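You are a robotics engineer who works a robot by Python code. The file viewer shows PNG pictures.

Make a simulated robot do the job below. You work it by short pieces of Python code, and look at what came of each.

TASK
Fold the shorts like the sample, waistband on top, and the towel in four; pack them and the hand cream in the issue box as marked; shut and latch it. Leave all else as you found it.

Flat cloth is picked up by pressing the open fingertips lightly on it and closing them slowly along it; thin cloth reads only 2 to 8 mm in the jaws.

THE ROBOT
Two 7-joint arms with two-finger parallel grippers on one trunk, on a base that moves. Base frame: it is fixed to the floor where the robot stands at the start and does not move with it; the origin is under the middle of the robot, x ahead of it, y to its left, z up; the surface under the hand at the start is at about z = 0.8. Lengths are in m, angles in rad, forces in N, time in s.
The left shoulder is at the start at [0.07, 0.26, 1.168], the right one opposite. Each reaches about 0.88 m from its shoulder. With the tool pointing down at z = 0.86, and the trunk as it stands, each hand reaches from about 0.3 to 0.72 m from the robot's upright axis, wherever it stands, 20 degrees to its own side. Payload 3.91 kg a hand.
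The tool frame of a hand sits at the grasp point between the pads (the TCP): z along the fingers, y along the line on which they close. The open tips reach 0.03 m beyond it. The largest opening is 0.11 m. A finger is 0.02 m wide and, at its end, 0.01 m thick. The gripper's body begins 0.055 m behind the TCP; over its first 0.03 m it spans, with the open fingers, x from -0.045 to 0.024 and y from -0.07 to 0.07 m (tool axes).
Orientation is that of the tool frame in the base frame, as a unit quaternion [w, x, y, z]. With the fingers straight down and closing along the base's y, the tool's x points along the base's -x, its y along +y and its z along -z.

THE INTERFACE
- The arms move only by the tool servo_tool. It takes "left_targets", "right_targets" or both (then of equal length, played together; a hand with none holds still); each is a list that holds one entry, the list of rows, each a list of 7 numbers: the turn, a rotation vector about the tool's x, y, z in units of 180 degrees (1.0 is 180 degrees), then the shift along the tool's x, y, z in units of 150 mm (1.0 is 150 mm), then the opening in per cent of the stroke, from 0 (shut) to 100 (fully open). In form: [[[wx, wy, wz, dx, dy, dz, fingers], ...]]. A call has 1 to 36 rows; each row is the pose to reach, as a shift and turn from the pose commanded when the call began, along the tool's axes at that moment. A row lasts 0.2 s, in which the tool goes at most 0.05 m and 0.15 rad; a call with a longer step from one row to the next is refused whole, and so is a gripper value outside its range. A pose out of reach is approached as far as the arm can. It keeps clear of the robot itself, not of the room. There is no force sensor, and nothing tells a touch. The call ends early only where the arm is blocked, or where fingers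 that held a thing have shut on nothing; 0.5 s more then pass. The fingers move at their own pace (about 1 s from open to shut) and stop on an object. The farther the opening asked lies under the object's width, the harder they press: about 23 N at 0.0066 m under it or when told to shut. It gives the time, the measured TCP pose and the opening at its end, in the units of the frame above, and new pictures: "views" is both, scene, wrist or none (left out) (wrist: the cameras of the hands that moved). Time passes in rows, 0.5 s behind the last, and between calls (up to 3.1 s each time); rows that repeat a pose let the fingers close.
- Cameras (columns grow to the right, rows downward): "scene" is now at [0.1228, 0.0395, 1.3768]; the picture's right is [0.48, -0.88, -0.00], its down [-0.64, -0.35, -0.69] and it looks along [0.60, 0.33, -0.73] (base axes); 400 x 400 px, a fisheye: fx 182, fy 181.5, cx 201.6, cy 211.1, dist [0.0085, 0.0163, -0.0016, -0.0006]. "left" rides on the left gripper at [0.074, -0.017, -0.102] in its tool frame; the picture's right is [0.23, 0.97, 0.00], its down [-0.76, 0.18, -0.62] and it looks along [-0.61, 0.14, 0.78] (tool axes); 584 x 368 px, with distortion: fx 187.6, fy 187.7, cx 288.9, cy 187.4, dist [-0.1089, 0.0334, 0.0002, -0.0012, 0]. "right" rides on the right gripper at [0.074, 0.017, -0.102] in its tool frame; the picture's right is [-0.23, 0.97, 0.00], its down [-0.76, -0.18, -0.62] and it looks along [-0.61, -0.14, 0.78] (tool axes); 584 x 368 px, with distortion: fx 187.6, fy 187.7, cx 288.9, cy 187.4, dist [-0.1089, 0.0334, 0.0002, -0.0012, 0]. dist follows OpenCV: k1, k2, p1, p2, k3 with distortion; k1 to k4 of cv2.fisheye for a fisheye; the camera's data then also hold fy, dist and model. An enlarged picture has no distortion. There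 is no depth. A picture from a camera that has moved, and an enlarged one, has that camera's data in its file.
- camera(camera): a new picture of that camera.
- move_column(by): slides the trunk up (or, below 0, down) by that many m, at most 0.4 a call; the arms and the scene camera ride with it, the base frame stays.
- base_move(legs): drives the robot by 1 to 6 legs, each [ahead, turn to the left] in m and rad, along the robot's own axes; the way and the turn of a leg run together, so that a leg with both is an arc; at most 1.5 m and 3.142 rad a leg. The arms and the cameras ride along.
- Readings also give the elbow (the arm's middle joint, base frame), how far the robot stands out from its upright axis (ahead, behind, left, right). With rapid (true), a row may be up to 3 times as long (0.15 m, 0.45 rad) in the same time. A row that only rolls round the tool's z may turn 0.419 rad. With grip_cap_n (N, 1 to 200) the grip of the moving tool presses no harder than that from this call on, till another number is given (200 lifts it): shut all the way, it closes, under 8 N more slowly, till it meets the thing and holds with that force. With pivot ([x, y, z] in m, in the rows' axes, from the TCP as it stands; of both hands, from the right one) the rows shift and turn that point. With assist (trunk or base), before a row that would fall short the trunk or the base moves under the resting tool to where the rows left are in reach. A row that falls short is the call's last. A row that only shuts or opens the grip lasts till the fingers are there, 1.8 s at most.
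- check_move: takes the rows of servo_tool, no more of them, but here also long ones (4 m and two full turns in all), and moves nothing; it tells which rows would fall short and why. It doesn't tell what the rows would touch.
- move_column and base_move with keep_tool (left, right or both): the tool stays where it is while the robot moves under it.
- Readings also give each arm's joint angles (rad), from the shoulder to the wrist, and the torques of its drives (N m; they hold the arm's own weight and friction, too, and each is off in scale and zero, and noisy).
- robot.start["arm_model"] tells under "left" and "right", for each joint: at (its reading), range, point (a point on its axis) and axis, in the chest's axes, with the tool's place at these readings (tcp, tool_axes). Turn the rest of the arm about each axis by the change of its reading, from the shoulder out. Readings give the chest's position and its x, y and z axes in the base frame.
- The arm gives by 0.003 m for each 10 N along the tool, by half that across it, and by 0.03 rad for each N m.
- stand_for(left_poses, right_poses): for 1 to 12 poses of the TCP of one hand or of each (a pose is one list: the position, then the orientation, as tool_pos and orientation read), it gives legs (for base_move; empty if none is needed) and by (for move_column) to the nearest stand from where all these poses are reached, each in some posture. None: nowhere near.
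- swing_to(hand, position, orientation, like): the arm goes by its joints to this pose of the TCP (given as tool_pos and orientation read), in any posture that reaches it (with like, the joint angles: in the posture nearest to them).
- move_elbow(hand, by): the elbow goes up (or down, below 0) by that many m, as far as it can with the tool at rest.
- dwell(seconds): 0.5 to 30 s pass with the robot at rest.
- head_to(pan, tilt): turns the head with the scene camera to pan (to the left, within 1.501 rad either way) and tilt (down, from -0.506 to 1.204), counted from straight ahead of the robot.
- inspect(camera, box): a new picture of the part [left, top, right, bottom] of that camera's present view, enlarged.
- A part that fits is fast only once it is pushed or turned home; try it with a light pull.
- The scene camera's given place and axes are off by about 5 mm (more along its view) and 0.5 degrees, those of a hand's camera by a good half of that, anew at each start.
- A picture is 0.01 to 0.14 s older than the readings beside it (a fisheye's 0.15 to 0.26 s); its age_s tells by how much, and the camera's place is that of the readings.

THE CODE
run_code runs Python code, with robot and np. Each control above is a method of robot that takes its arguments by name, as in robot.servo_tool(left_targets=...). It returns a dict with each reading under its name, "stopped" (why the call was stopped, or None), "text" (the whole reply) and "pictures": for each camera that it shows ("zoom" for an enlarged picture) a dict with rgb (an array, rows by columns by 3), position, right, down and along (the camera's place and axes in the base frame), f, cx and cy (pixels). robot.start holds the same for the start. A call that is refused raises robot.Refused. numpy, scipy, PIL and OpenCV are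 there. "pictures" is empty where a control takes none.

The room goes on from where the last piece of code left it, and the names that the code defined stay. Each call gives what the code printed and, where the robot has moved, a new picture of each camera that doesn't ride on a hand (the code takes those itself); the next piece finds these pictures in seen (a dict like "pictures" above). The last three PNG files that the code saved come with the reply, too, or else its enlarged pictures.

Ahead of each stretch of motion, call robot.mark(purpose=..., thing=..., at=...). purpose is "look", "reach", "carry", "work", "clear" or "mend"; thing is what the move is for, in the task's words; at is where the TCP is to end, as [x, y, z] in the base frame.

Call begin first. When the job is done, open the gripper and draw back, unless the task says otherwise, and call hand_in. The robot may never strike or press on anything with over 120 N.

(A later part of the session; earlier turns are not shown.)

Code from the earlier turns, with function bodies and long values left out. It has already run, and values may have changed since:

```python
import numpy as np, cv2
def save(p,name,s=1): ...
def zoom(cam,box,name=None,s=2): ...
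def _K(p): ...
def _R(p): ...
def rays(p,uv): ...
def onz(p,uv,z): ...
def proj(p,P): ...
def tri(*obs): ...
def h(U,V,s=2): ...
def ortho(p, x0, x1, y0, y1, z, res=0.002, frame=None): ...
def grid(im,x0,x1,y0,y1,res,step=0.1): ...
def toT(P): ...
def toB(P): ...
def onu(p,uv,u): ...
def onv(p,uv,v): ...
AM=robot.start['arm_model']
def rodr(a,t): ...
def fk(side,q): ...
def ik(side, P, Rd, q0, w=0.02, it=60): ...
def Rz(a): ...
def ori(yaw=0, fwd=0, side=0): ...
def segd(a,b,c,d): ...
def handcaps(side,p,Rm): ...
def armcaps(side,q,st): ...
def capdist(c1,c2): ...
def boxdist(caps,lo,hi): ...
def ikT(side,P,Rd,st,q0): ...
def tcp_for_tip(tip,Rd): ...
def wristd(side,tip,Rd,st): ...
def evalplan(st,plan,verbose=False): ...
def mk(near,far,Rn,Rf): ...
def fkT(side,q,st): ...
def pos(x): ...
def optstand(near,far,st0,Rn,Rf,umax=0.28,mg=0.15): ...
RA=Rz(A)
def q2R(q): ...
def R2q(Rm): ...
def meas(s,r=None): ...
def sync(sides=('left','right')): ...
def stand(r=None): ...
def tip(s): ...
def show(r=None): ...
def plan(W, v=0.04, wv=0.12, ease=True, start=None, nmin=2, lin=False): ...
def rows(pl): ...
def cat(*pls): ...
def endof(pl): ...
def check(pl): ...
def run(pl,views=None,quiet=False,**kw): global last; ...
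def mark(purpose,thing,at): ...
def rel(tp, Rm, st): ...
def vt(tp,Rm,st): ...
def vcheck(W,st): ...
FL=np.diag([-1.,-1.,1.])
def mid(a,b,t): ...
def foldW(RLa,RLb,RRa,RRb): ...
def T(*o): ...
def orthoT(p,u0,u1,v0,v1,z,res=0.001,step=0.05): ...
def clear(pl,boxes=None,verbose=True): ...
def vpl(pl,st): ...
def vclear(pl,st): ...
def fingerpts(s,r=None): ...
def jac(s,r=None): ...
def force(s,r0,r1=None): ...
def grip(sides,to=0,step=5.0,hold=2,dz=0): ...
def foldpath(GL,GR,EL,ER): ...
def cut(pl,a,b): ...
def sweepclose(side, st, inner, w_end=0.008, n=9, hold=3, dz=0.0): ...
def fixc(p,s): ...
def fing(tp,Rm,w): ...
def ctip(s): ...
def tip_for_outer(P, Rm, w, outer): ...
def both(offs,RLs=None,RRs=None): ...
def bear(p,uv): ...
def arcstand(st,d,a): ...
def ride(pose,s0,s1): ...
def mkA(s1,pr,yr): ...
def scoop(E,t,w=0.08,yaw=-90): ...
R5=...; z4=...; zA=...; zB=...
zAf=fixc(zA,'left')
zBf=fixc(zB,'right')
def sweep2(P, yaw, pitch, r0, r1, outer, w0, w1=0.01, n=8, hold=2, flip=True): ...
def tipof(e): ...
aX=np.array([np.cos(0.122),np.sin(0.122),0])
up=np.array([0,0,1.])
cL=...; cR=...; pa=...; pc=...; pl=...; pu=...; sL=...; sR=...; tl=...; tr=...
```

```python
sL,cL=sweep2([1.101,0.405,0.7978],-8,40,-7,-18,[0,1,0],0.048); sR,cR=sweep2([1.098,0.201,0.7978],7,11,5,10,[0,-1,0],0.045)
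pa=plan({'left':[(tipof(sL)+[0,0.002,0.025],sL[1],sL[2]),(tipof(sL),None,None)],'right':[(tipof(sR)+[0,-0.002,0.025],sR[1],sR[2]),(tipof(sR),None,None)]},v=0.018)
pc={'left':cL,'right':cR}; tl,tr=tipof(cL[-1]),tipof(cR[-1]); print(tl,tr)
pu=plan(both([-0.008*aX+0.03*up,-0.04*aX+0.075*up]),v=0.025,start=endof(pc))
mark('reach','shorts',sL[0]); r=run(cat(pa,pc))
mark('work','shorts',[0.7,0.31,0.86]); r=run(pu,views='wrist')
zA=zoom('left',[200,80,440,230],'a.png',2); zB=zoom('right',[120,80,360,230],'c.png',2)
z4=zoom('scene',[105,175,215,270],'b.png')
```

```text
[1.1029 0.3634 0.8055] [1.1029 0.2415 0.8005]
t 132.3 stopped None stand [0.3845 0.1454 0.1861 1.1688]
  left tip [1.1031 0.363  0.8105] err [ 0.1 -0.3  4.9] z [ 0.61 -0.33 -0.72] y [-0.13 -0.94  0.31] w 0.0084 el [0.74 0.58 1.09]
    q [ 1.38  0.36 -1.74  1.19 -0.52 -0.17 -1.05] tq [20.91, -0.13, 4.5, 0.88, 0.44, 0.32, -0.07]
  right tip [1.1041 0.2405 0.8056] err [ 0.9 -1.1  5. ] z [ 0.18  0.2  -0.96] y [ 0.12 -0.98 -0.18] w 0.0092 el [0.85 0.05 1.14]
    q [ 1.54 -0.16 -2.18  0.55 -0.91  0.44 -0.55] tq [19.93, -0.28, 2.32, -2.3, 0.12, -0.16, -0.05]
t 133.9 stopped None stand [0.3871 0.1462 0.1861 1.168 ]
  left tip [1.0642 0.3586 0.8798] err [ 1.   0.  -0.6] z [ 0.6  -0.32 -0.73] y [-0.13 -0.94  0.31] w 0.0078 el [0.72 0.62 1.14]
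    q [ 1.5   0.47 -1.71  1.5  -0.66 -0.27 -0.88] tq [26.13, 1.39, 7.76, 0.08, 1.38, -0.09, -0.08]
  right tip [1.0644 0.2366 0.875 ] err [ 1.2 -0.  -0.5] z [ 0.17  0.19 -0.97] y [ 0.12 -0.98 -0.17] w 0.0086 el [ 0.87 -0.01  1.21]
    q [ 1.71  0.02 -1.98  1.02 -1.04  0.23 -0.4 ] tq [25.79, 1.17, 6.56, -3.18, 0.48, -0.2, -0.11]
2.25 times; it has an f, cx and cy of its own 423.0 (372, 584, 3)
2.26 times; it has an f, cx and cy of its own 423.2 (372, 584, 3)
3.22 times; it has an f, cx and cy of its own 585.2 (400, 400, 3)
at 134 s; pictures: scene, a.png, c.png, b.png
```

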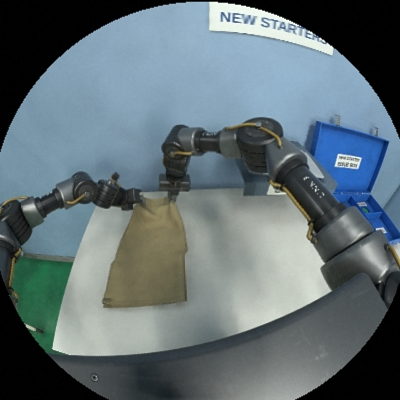

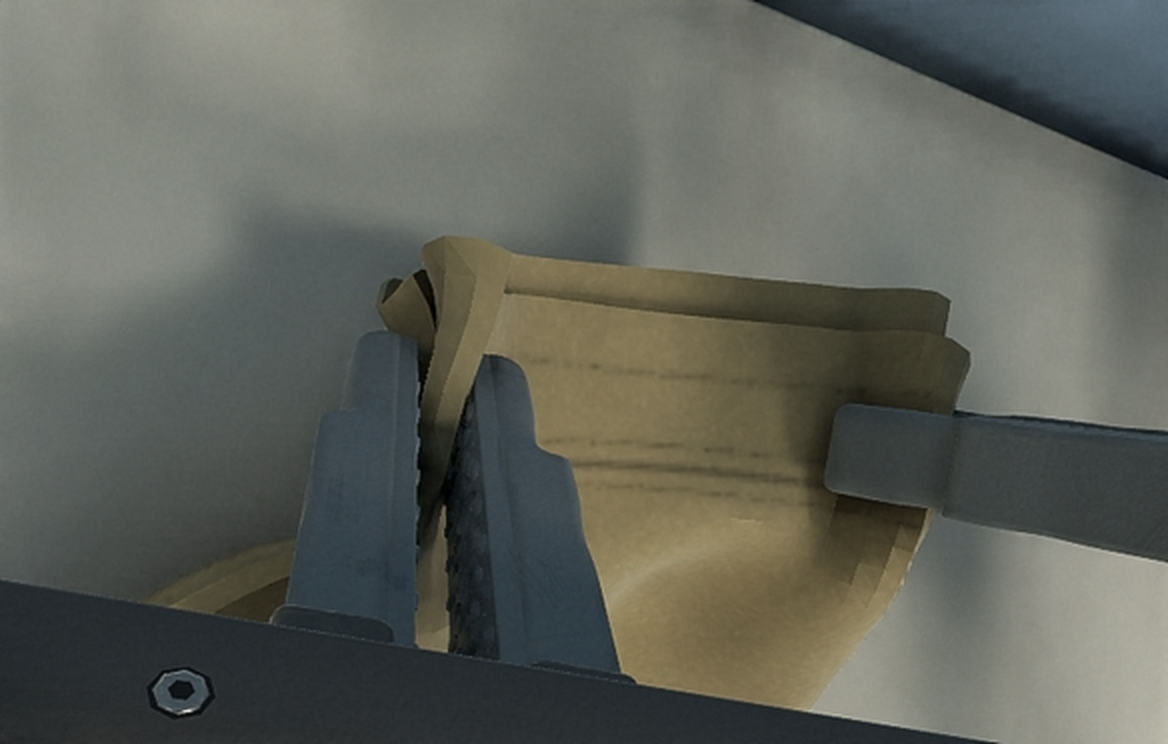

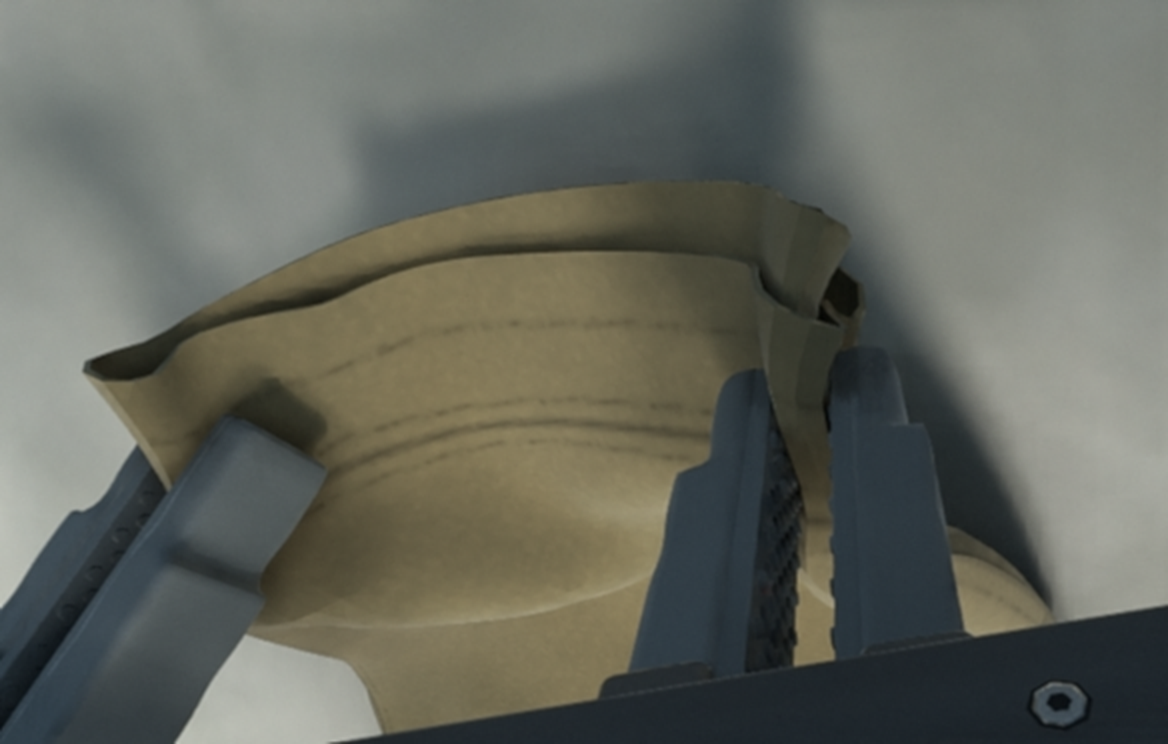

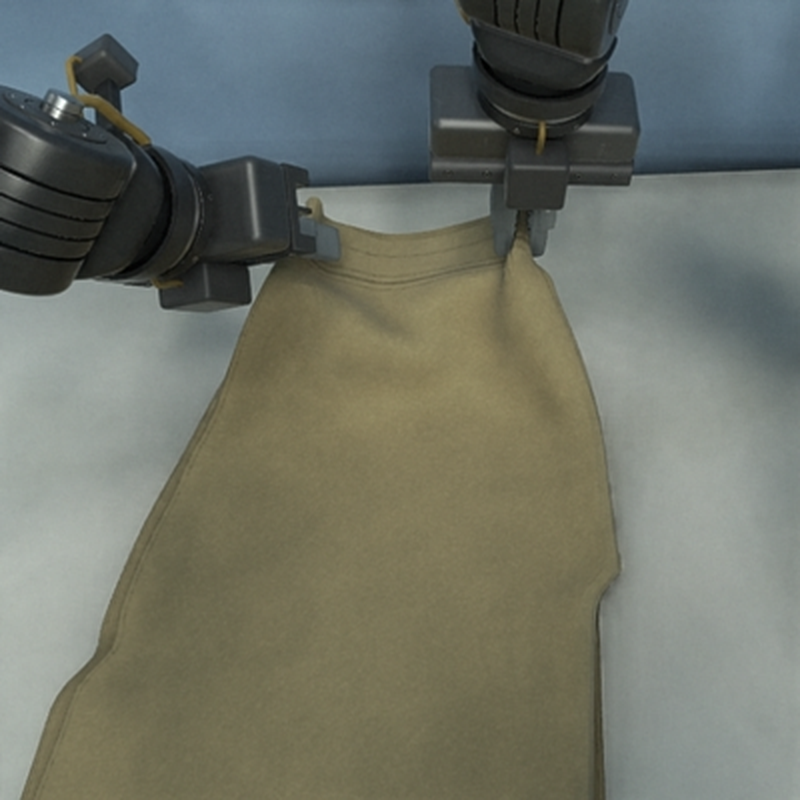

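```python
H0=np.array([0.660,0.325,0.80]); aY=np.array([-aX[1],aX[0],0])
def G(s,l,hh): return H0+s*aX+l*aY+hh*up
def Ginv(P): d=np.array(P)-H0; return np.stack([d@aX,d@aY],-1)
RLw2=ori(-5,42,-14)@FL; RRw2=ori(17,30,10)@FL
pl=plan({'left':[(G(0.352,-0.010,0.128),RLw2,None)],'right':[(G(0.352,-0.132,0.128),RRw2,None)]},v=0.025)
vclear(pl,stand()); r=check(pl)
if 'every row' in r['text']:
    run(pl,quiet=True)
    last=robot.base_move(legs=[[-0.20,0.0]]); sync(); show()
    RLw3=ori(-6,45,-12)@FL; RRw3=ori(19,38,10)@FL
    p2=plan({'left':[(G(0.10,-0.018,0.09),None,None),(G(0.068,-0.016,0.055),RLw3,None)],'right':[(G(0.11,-0.14,0.09),None,None),(G(0.08,-0.138,0.055),RRw3,None)]},v=0.022)
    r=check(p2)
    if 'every row' in r['text']:
        r=run(p2,views='wrist'); L5=r['pictures']['left']; R5=r['pictures']['right']; save(L5,'a.png',2); save(R5,'b.png',2)
        z4=zoom('scene',[80,185,200,285],'c.png')
```

```text
err 0.0 arms 0.028 shelf [0.063 0.045 0.126 0.123 0.163]
5 rows: every row is in reach
t 137.8 stopped None stand [0.1872 0.1085 0.1867 1.1692]
  left tip [0.8123 0.3206 0.9281] err [0. 0. 0.] z [ 0.65 -0.24 -0.72] y [-0.08 -0.97  0.25] w 0.0081 el [0.51 0.6  1.17]
    q [ 1.59  0.53 -1.69  1.8  -0.84 -0.48 -0.64] tq [24.27, 0.69, 8.14, 0.13, 1.21, -0.6, 0.06]
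  right tip [0.8272 0.1994 0.9291] err [0. 0. 0.] z [ 0.44  0.29 -0.85] y [ 0.29 -0.94 -0.17] w 0.0086 el [ 0.68 -0.11  1.25]
    q [ 1.82  0.19 -1.92  1.61 -0.97 -0.23 -0.22] tq [24.08, 1.41, 8.33, -2.48, 0.53, -0.76, -0.02]
8 rows: every row is in reach
t 140.4 stopped None stand [0.1885 0.1088 0.1865 1.1692]
  left tip [0.7301 0.3172 0.8543] err [ 0.8 -0.1 -0.5] z [ 0.68 -0.22 -0.7 ] y [-0.1  -0.97  0.21] w 0.0081 el [0.49 0.63 1.11]
    q [ 1.42  0.61 -1.75  2.07 -0.73 -0.82 -0.69] tq [20.06, 2.13, 7.22, 2.06, 1.09, -0.44, 0.03]
  right tip [0.7568 0.1982 0.8542] err [ 0.7  0.6 -0.8] z [ 0.54  0.33 -0.78] y [ 0.32 -0.93 -0.17] w 0.0086 el [ 0.68 -0.1   1.2 ]
    q [ 1.68  0.17 -2.    1.89 -0.96 -0.68 -0.03] tq [21.79, 1.04, 8.04, -0.72, 0.33, -0.71, -0.05]
2.66 times; it has an f, cx and cy of its own 484.1 (400, 400, 3)
at 142 s; pictures: scene, a.png, b.png, c.png
```

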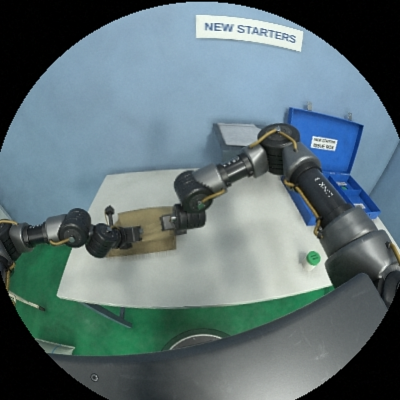

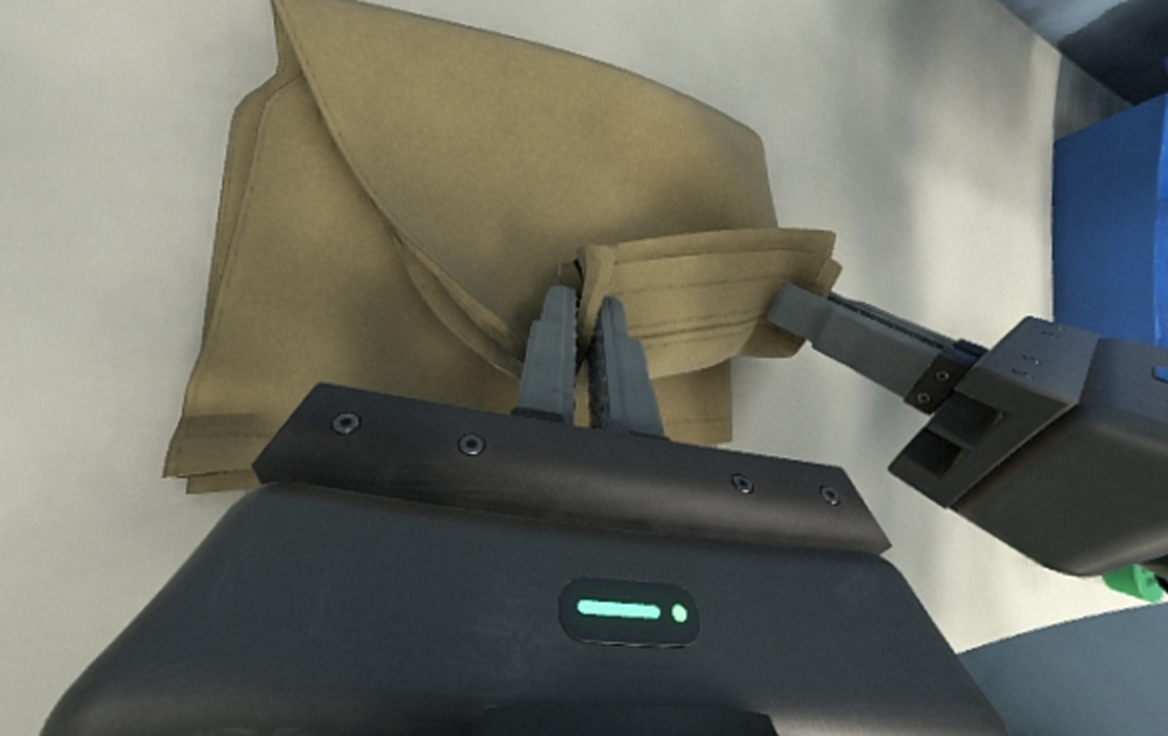

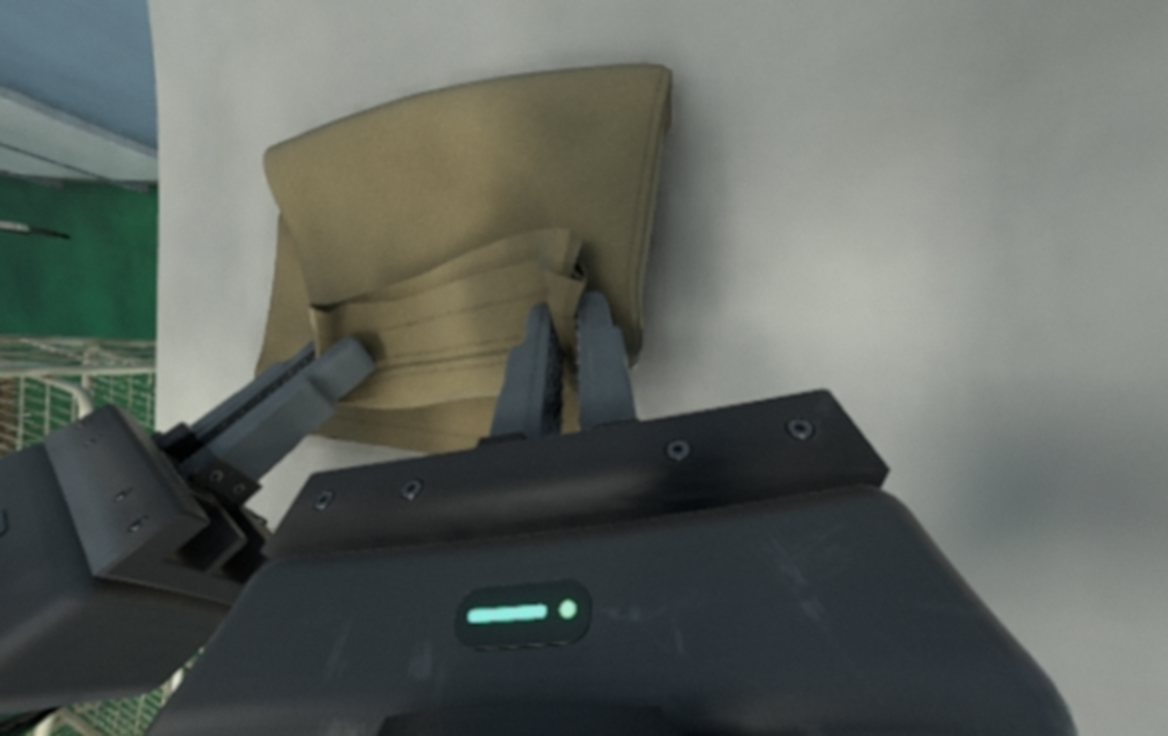

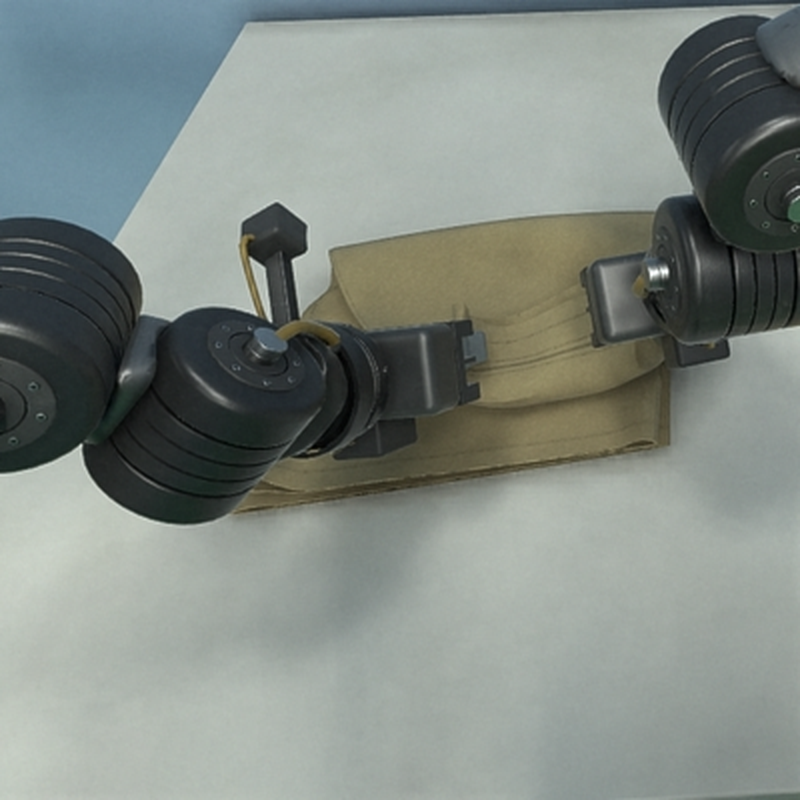

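```python
L5f=fixc(L5,'left'); R5f=fixc(R5,'right')
print('fold R',Ginv(onz(R5f,[h(669,67),h(540,71),h(400,102),h(265,152)],0.815)@RA))
print('fold L',Ginv(toT(onz(L5f,[h(761,138),h(600,64),h(400,12)],0.815))))
print('hems',Ginv(toT(onz(L5f,[h(187,493),h(163,477),h(731,442)],0.803))))
print('nose',Ginv(toT(onz(L5f,[h(795,356),h(690,373)],0.825))))
```

```text
fold R [[ 0.2082 -0.1718]
 [ 0.2202 -0.1037]
 [ 0.2232 -0.0087]
 [ 0.2151  0.12  ]]
fold L [[ 0.2116 -0.1765]
 [ 0.2293 -0.0507]
 [ 0.2267  0.0564]]
hems [[ 0.0049  0.1409]
 [ 0.0123  0.1481]
 [-0.0002 -0.1367]]
nose [[ 0.0537 -0.1756]
 [ 0.0452 -0.0891]]
at 142 s; pictures: none, as the robot has not moved
```

```python
for fl,fr in ((50,48),(45,42),(42,36)):
    p1=plan({'left':[(G(0.028,-0.016,0.034),ori(-6,fl,-12)@FL,None)],'right':[(G(0.042,-0.138,0.034),ori(19,fr,10)@FL,None)]},v=0.018)
    po={s:[(p1[s][-1][0],p1[s][-1][1],30.)] for s in AM}
    p3=plan({'left':[(G(0.0,-0.012,0.027),None,None),(G(-0.05,-0.008,0.028),ori(-6,fl-10,-12)@FL,None),(G(-0.06,0.03,0.12),ori(-10,28,-8)@FL,40)],
             'right':[(G(0.01,-0.142,0.027),None,None),(G(-0.042,-0.146,0.028),ori(19,fr-10,10)@FL,None),(G(-0.04,-0.30,0.12),ori(10,25,5)@FL,40)]},v=0.028,start=endof(po))
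    pl=cat(p1,po,p3); r=check(pl)
    if 'every row' in r['text']: break
if 'every row' in r['text']:
    run(p1,quiet=True)
    mark('clear','shorts',pl['left'][-1][0])
    r=run(cat(po,p3),views='wrist'); L5=r['pictures']['left']; save(L5,'a.png',2)
    z4=zoom('scene',[85,185,200,285],'b.png'); save(orthoT(z4,0.5,1.0,0.05,0.6,0.81,0.0007),'c.png')
```

```text
18 rows: every row is in reach
t 150.8 stopped None stand [0.1884 0.1089 0.1866 1.1687]
  left tip [0.5982 0.348  0.9193] err [ 1.3  0.6 -0.7] z [ 0.44 -0.2  -0.87] y [-0.17 -0.97  0.14] w 0.044 el [0.48 0.63 1.26]
    q [ 1.91  0.62 -1.98  2.47 -1.02 -0.45 -0.15] tq [18.49, -0.92, 5.27, -0.77, 0.39, -0.52, 0.02]
  right tip [0.6572 0.0218 0.9191] err [ 0.4 -0.5 -0.9] z [ 0.4   0.15 -0.9 ] y [ 0.17 -0.98 -0.08] w 0.0435 el [ 0.65 -0.19  1.31]
    q [ 2.    0.39 -2.06  2.49 -1.19 -0.42  0.49] tq [16.88, 0.33, 6.16, -1.0, -0.26, -0.56, -0.07]
2.82 times; it has an f, cx and cy of its own 512.8 (400, 400, 3)
at 151 s; pictures: scene, a.png, b.png, c.png
```

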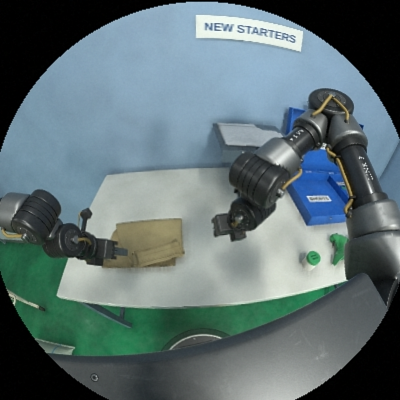

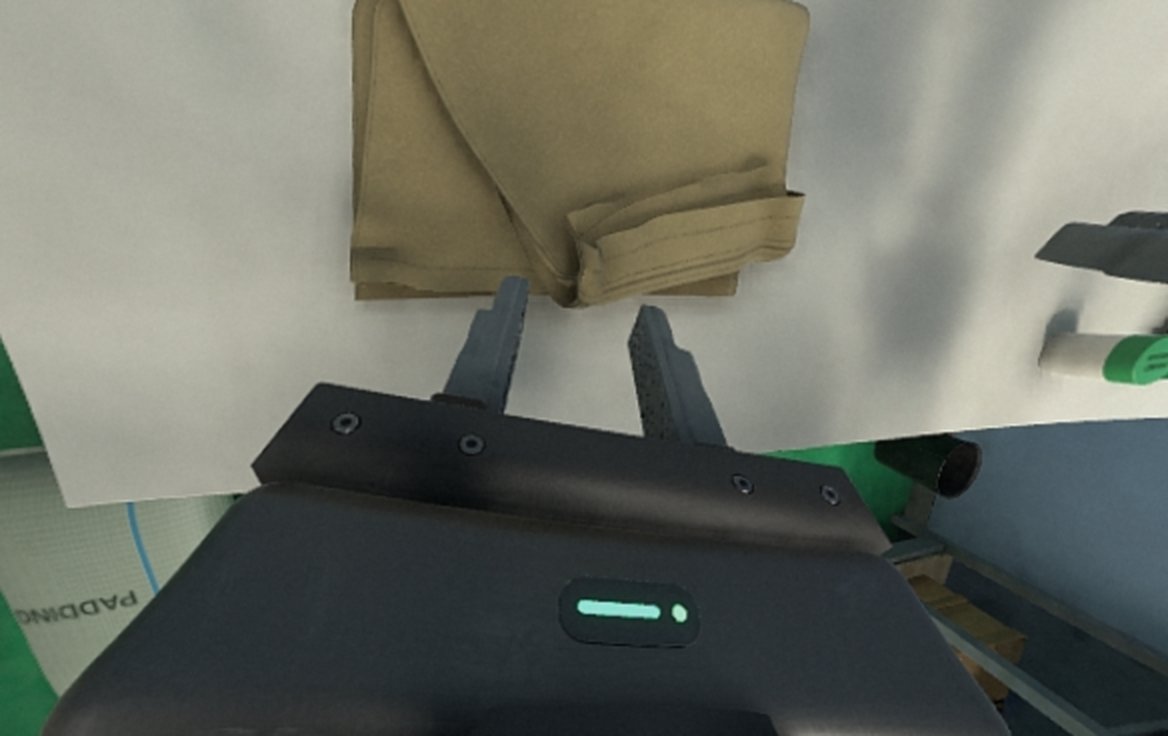

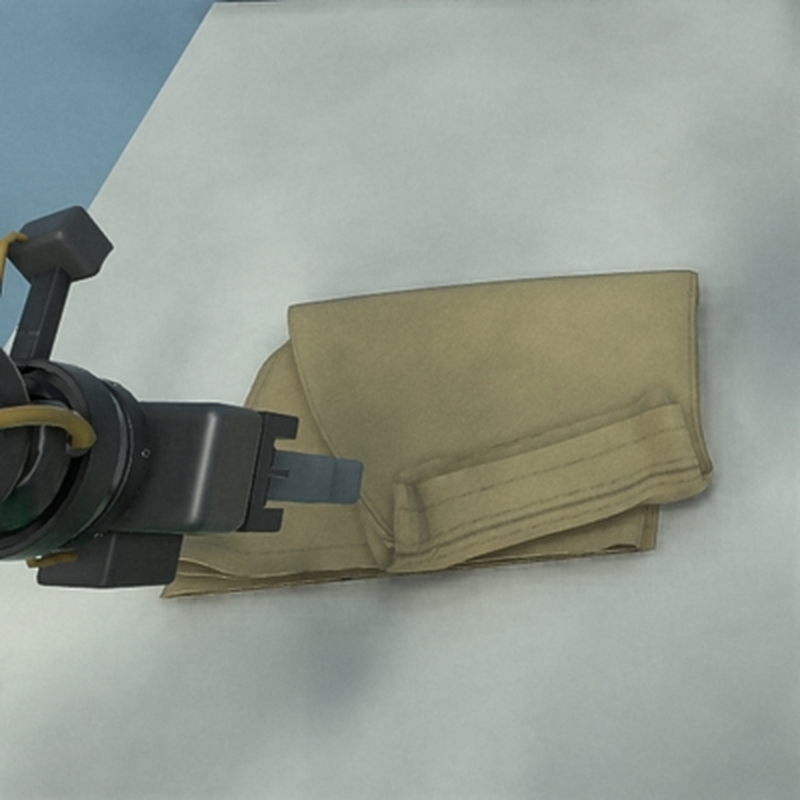

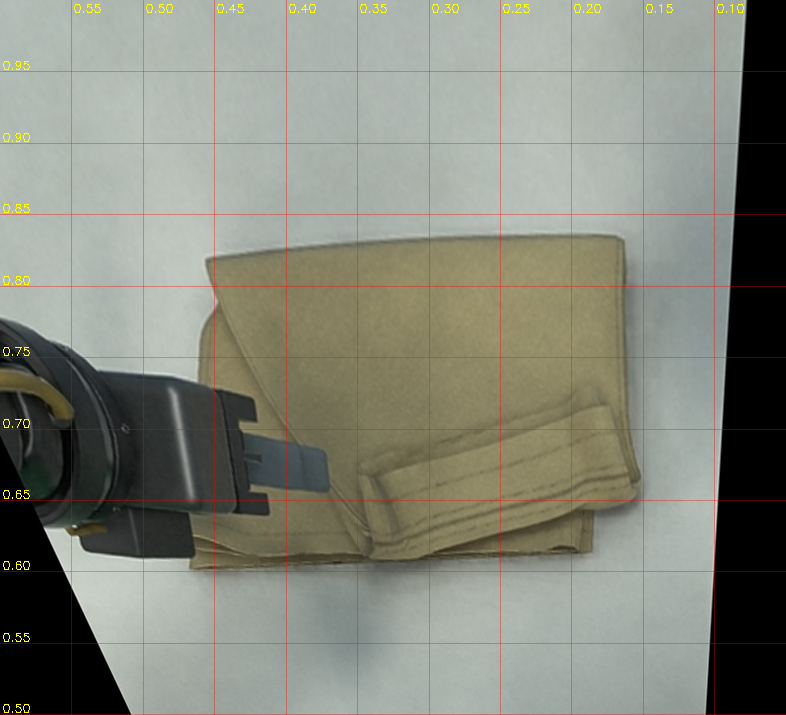

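```python
zA=zoom('left',[260,55,420,165],'a.png',2)
R5=robot.camera(camera='right')['pictures']['right']; save(R5,'b.png',2)
z8=zoom('scene',[125,230,192,275],'c.png')
L5f=fixc(L5,'left')
print(T((L5f,h(804,194)),(z4,h(683,404))),T((L5f,h(567,213)),(z4,h(397,475))),T((L5f,h(598,238)),(z4,h(415,484))),T((L5f,h(736,295)),(z4,h(654,549))))
```

```text
3.05 times; it has an f, cx and cy of its own 572.0 (372, 584, 3)
5.32 times; it has an f, cx and cy of its own 967.4 (400, 400, 3)
(array([0.6873, 0.1685, 0.8444]), [0.0039, 0.0039]) (array([0.6556, 0.3383, 0.8371]), [0.0014, 0.0014]) (array([0.6409, 0.3218, 0.8492]), [0.0018, 0.0018]) (array([0.6139, 0.1882, 0.8037]), [0.003, 0.003])
at 151 s; pictures: a.png, b.png, c.png
```

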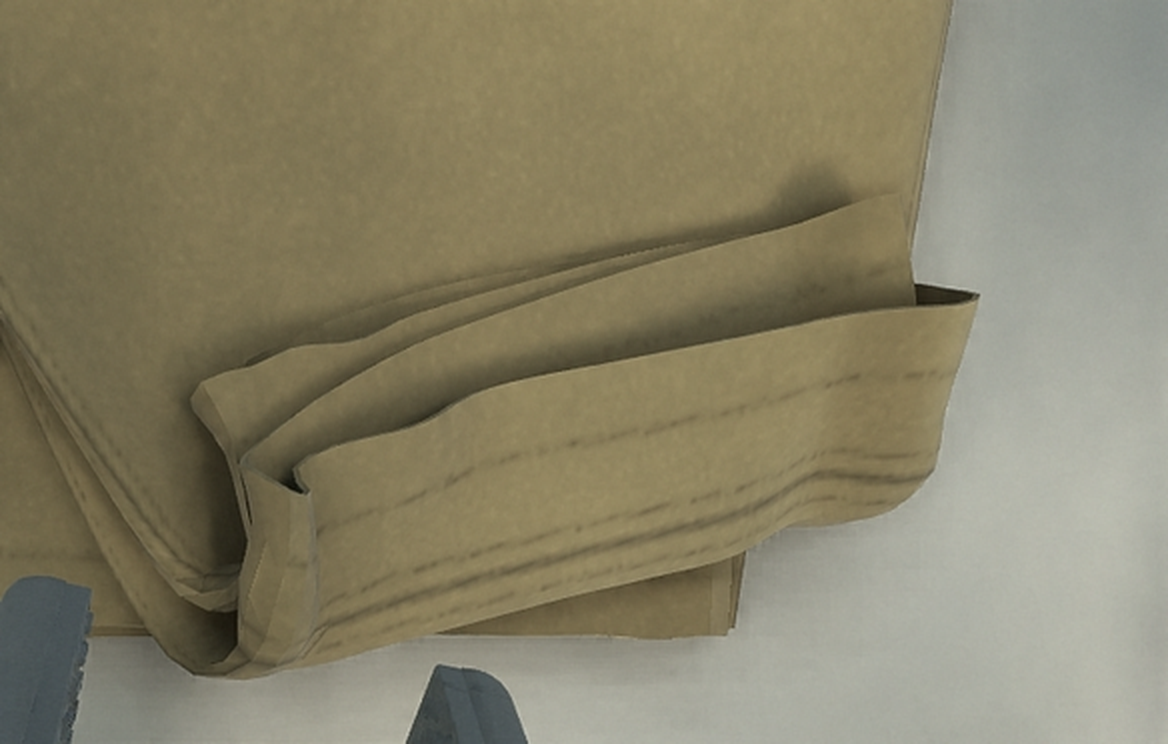

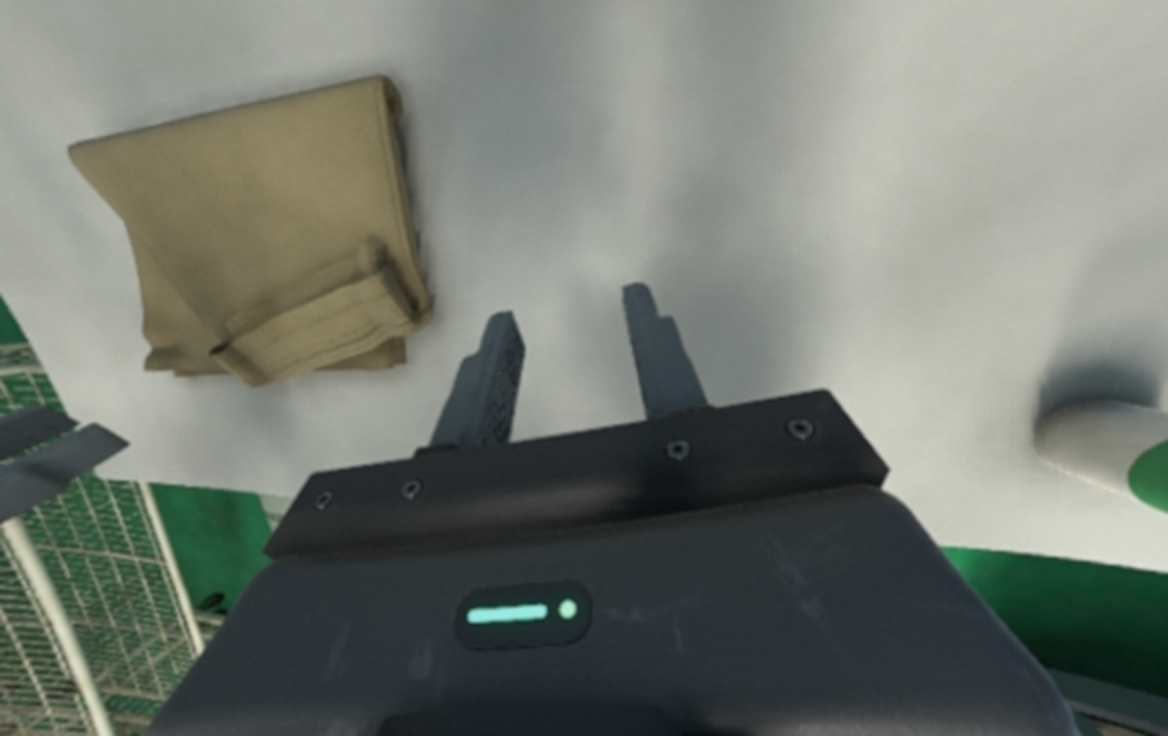

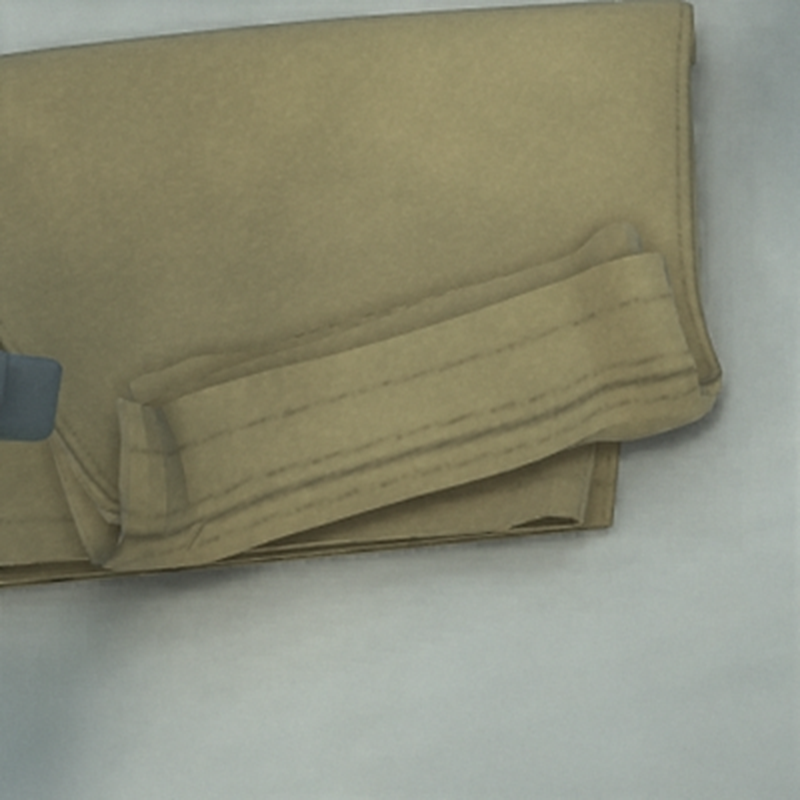

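```python
RP=ori(-65,30,0)@FL; PIN=np.array([0.772,0.392,0.8092+0.005]); RS=ori(13,0,0)@FL
p1=plan({'left':[((0.72,0.40,0.90),ori(-45,30)@FL,36),(PIN+[0,0,0.03],RP,36),(PIN,None,None)],
         'right':[((0.72,0.17,0.915),RS,80),((0.735,0.265,0.865),None,98),((0.732,0.266,0.8195),None,98)]},v=0.035)
p2=plan({'right':[((0.67,0.255,0.8195),None,None),((0.62,0.246,0.827),ori(10,-3,0)@FL,None),((0.545,0.236,0.816),ori(8,-6,0)@FL,None)]},v=0.02,start=endof(p1))
p2['left']=[p1['left'][-1]]*len(p2['right'])
p3=plan({'right':[((0.535,0.22,0.86),None,None),((0.60,0.02,0.93),ori(10,15,0)@FL,50)],'left':[(PIN+[0,0,0.03],None,None),((0.72,0.47,0.94),ori(-30,25,-5)@FL,40)]},v=0.035,start=endof(p2))
pl=cat(p1,p2,p3); clear(pl); r=check(pl)
if 'every row' in r['text']:
    mark('mend','shorts',p2['right'][-1][0])
    r=run(p1)
    r=run(cat(p2,p3),views='wrist'); L5=r['pictures']['left']; save(L5,'a.png',2)
    z4=zoom('scene',[85,195,200,295],'b.png'); save(orthoT(z4,0.45,0.95,0.05,0.6,0.81,0.0007),'c.png')
```

```text
ik err 0.0066 arms 0.054 at 11 boxes [0.152] at [3] of 35
35 rows: every row is in reach
t 154.1 stopped None stand [0.1878 0.1087 0.1866 1.1688]
  left tip [0.7733 0.392  0.8156] err [1.3 0.1 1.3] z [ 0.21 -0.46 -0.86] y [-0.91 -0.42  0.  ] w 0.0383 el [0.51 0.61 1.17]
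    q [ 1.6   0.56 -2.02  1.41 -0.65  0.31 -1.93] tq [22.24, 0.23, 5.27, -0.5, 0.35, 0.13, 0.01]
  right tip [0.7324 0.2655 0.8179] err [ 0.5 -0.5 -1.6] z [-0.  0. -1.] y [ 0.23 -0.97 -0.  ] w 0.1077 el [0.63 0.06 1.2 ]
    q [ 1.69 -0.28 -2.15  1.03 -1.09  0.41 -0.24] tq [23.34, 2.72, 5.33, -3.26, -0.11, -0.15, -0.07]
t 159.8 stopped None stand [0.188  0.1089 0.1864 1.1694]
  left tip [0.7206 0.4704 0.9394] err [ 0.6  0.6 -0.7] z [ 0.33 -0.29 -0.9 ] y [-0.5  -0.86  0.09] w 0.044 el [0.43 0.68 1.24]
    q [ 1.87  0.82 -1.93  1.8  -0.94  0.13 -1.24] tq [21.42, -1.65, 7.78, -1.28, 0.87, -0.18, 0.02]
  right tip [0.601  0.0195 0.9295] err [ 1.2 -0.4 -0.5] z [ 0.25  0.04 -0.97] y [ 0.17 -0.99  0.  ] w 0.0567 el [ 0.57 -0.07  1.44]
    q [ 2.42 -0.   -2.57  2.51 -0.48 -0.23  0.48] tq [14.6, 2.21, 2.53, -1.7, -0.37, -0.31, -0.02]
2.76 times; it has an f, cx and cy of its own 502.4 (400, 400, 3)
at 160 s; pictures: scene, a.png, b.png, c.png
```

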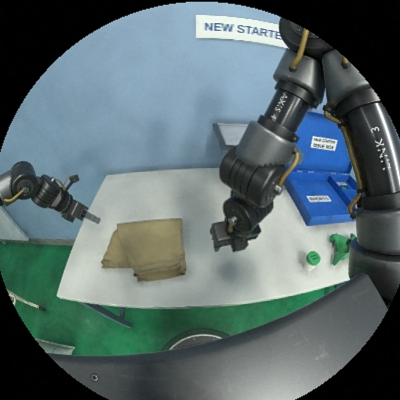

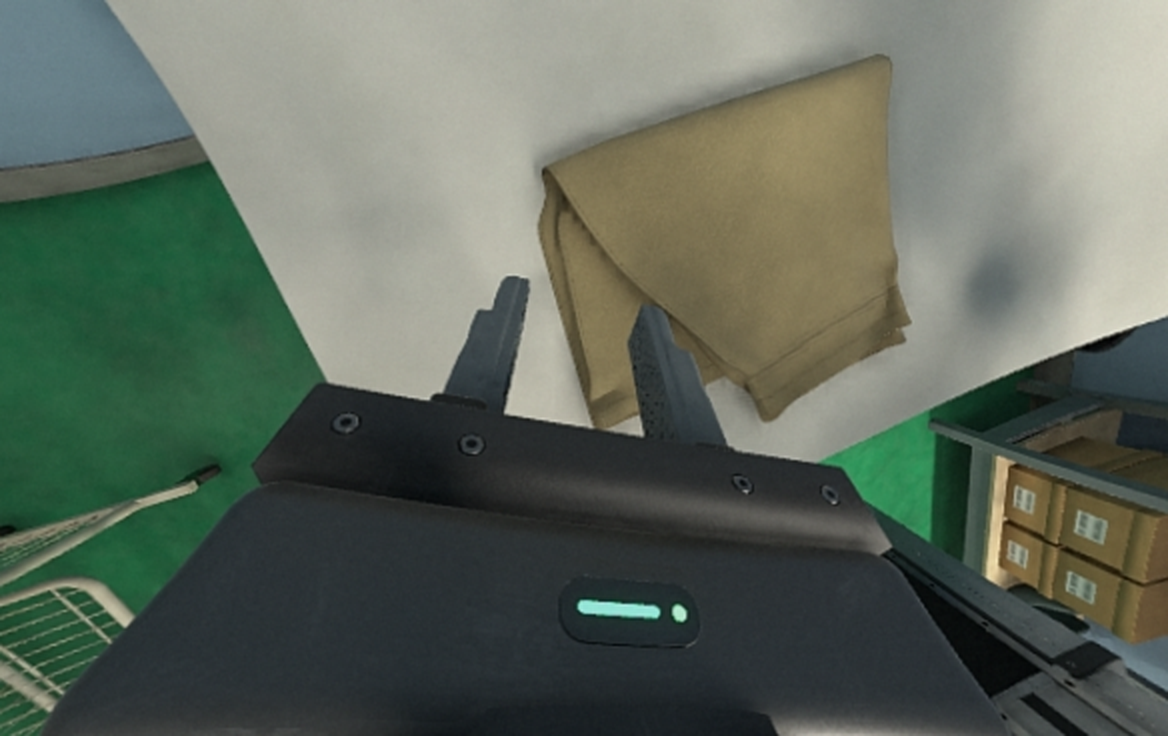

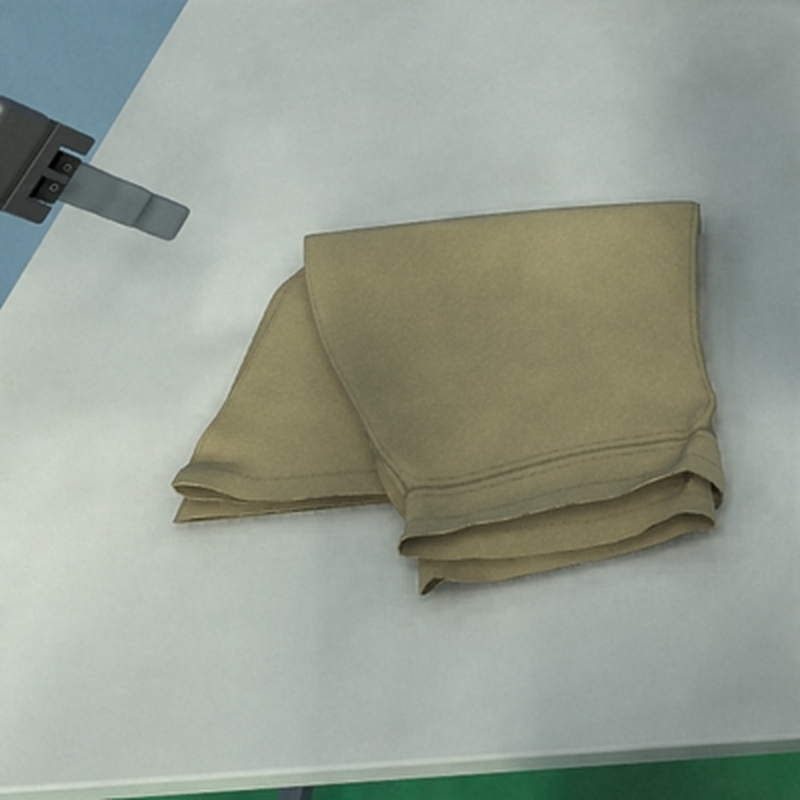

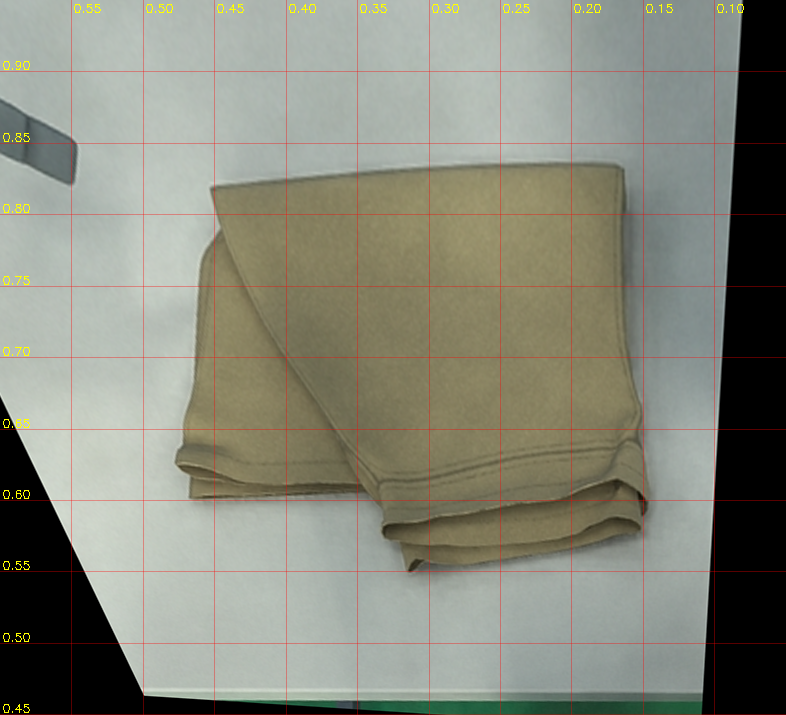

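```python
SHORTS0=dict(z4=z4,L5=L5)
def robo(P,Rm,st=None):
    st=stand() if st is None else st; Rq=Rz(st[2]); return Rq@np.array(P,float)+[st[0],st[1],0],Rq@Rm
pl=plan({'left':[(*robo([0.50,0.20,0.97],ori(-15,15)@FL),50)],'right':[(*robo([0.52,-0.30,0.97],ori(10,15)@FL),50)]},v=0.04)
r=check(pl)
if 'every row' in r['text']:
    mark('reach','towel',[0.55,-0.45,0.87])
    run(pl,quiet=True)
    ST=np.array([0.20,-0.10,-0.62]); s0=stand(); dv=ST[:2]-s0[:2]; ch=np.arctan2(dv[1],dv[0]); half=0.3
    legs=[[0.0,float(ch-half-s0[2])],[float(np.linalg.norm(dv)*half/np.sin(half)),2*half],[0.0,float(ST[2]-ch-half)]]
    legs=[[0.0,float(ch-s0[2])],[float(np.linalg.norm(dv)),0.0],[0.0,float(ST[2]-ch)]]; print(legs)
    last=robot.base_move(legs=legs); sync(); show()
    r=robot.head_to(pan=0.0,tilt=0.9); last=r; S2=r['pictures']['scene']
    c=proj(S2,toB([0.62,-0.53,0.82]))[0]; print(c)
    zt2=zoom('scene',[c[0]-45,c[1]-40,c[0]+45,c[1]+40],'a.png')
    L6=robot.camera(camera='left')['pictures']['left']; R6=robot.camera(camera='right')['pictures']['right']; save(L6,'b.png',1.5); save(R6,'c.png',1.5)
```

```text
7 rows: every row is in reach
[[0.0, -1.7018823336720938], [0.2090349298284284, 0.0], [0.0, 0.8954405444628052]]
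t 170.6 stopped None stand [ 0.1981 -0.1031 -0.6215  1.1697]
  left tip [ 0.7222 -0.2321  0.9698] err [0. 0. 0.] z [ 0.16 -0.2  -0.97] y [-0.77 -0.63  0.  ] w 0.054 el [0.76 0.04 1.3 ]
    q [ 2.02  0.58 -1.89  2.15 -1.24  0.02 -0.28] tq [20.22, -0.73, 6.09, -2.45, 0.03, -0.26, 0.03]
  right tip [ 0.4466 -0.649   0.969 ] err [0. 0. 0.] z [ 0.23 -0.11 -0.97] y [-0.43 -0.9  -0.  ] w 0.0567 el [ 0.17 -0.7   1.32]
    q [ 2.18  0.76 -2.18  2.08 -1.09  0.07 -0.48] tq [17.53, -3.47, 7.42, -2.82, 0.24, -0.46, -0.02]
[227.0907 205.5759]
4.18 times; it has an f, cx and cy of its own 760.4 (400, 400, 3)
at 172 s; pictures: scene, a.png, b.png, c.png
```

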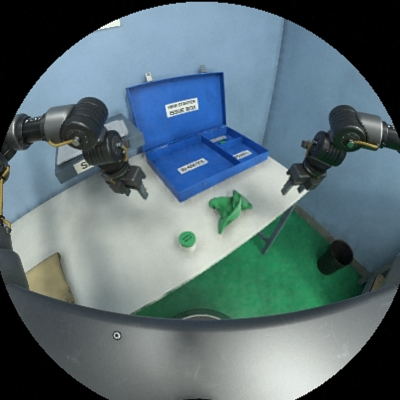

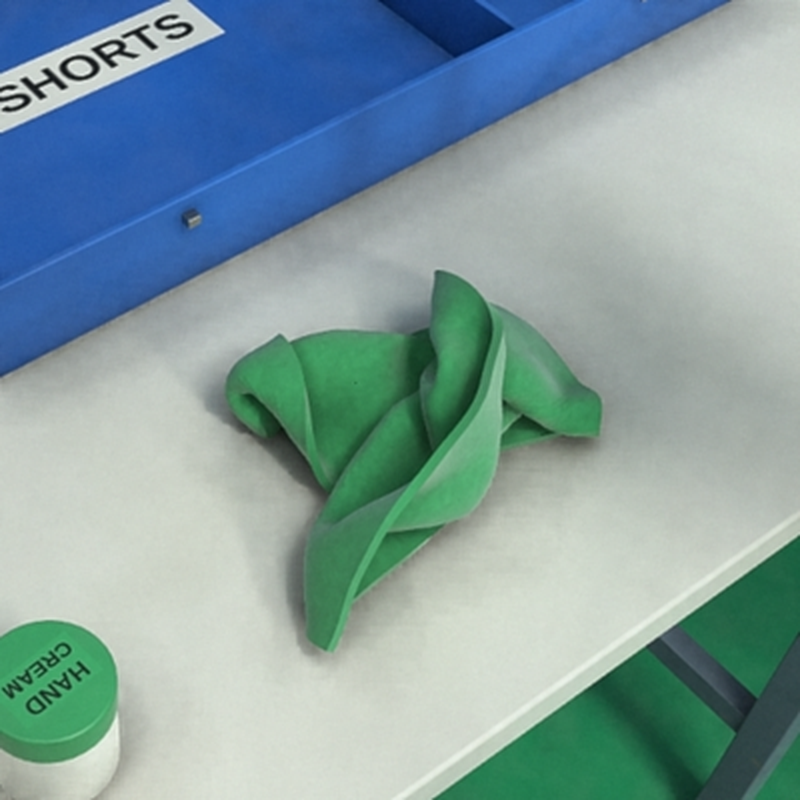

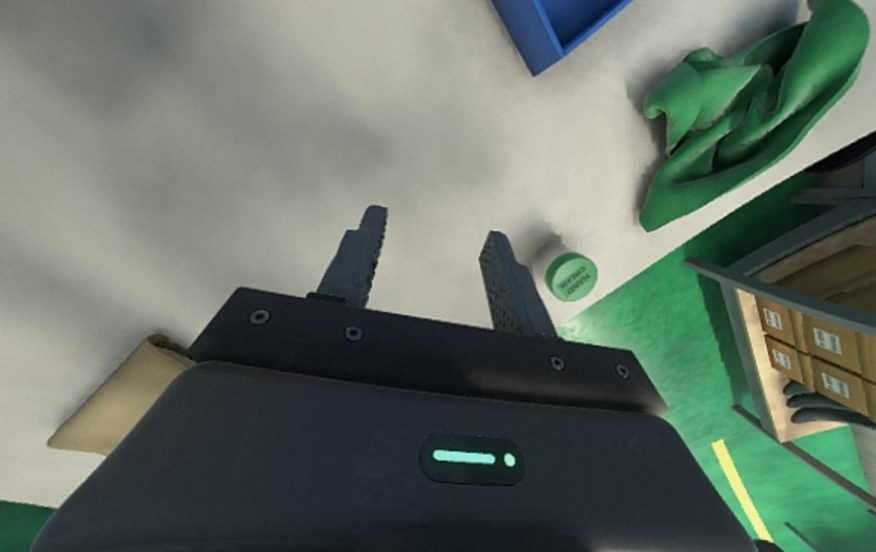

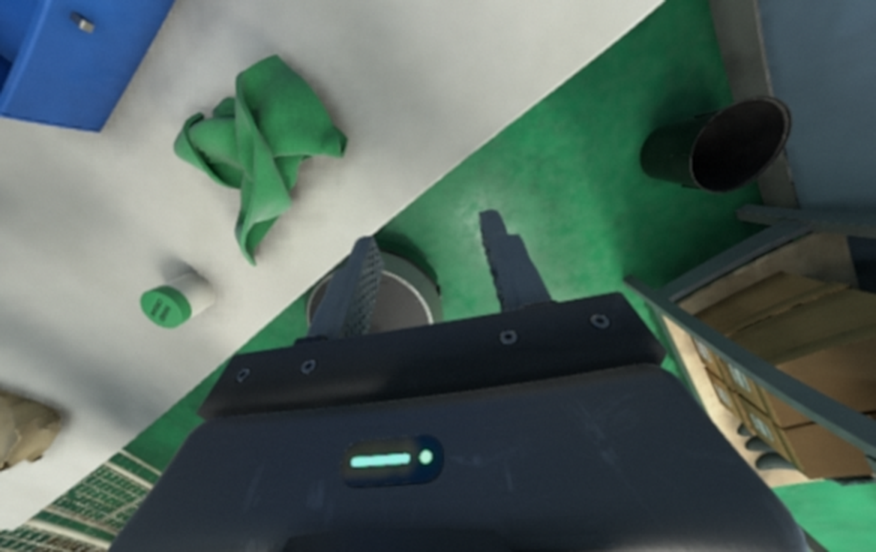

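```python
zt3=zoom('scene',[203,184,258,239],'a.png',2.5)
zL=zoom('left',[415,0,584,165],'b.png',2.2)
zR=zoom('right',[100,25,245,185],'c.png',2.2)
```

```text
6.96 times; it has an f, cx and cy of its own 1267.2 (400, 400, 3)
2.04 times; it has an f, cx and cy of its own 382.8 (372, 584, 3)
2.13 times; it has an f, cx and cy of its own 398.9 (372, 584, 3)
at 172 s; pictures: a.png, b.png, c.png
```

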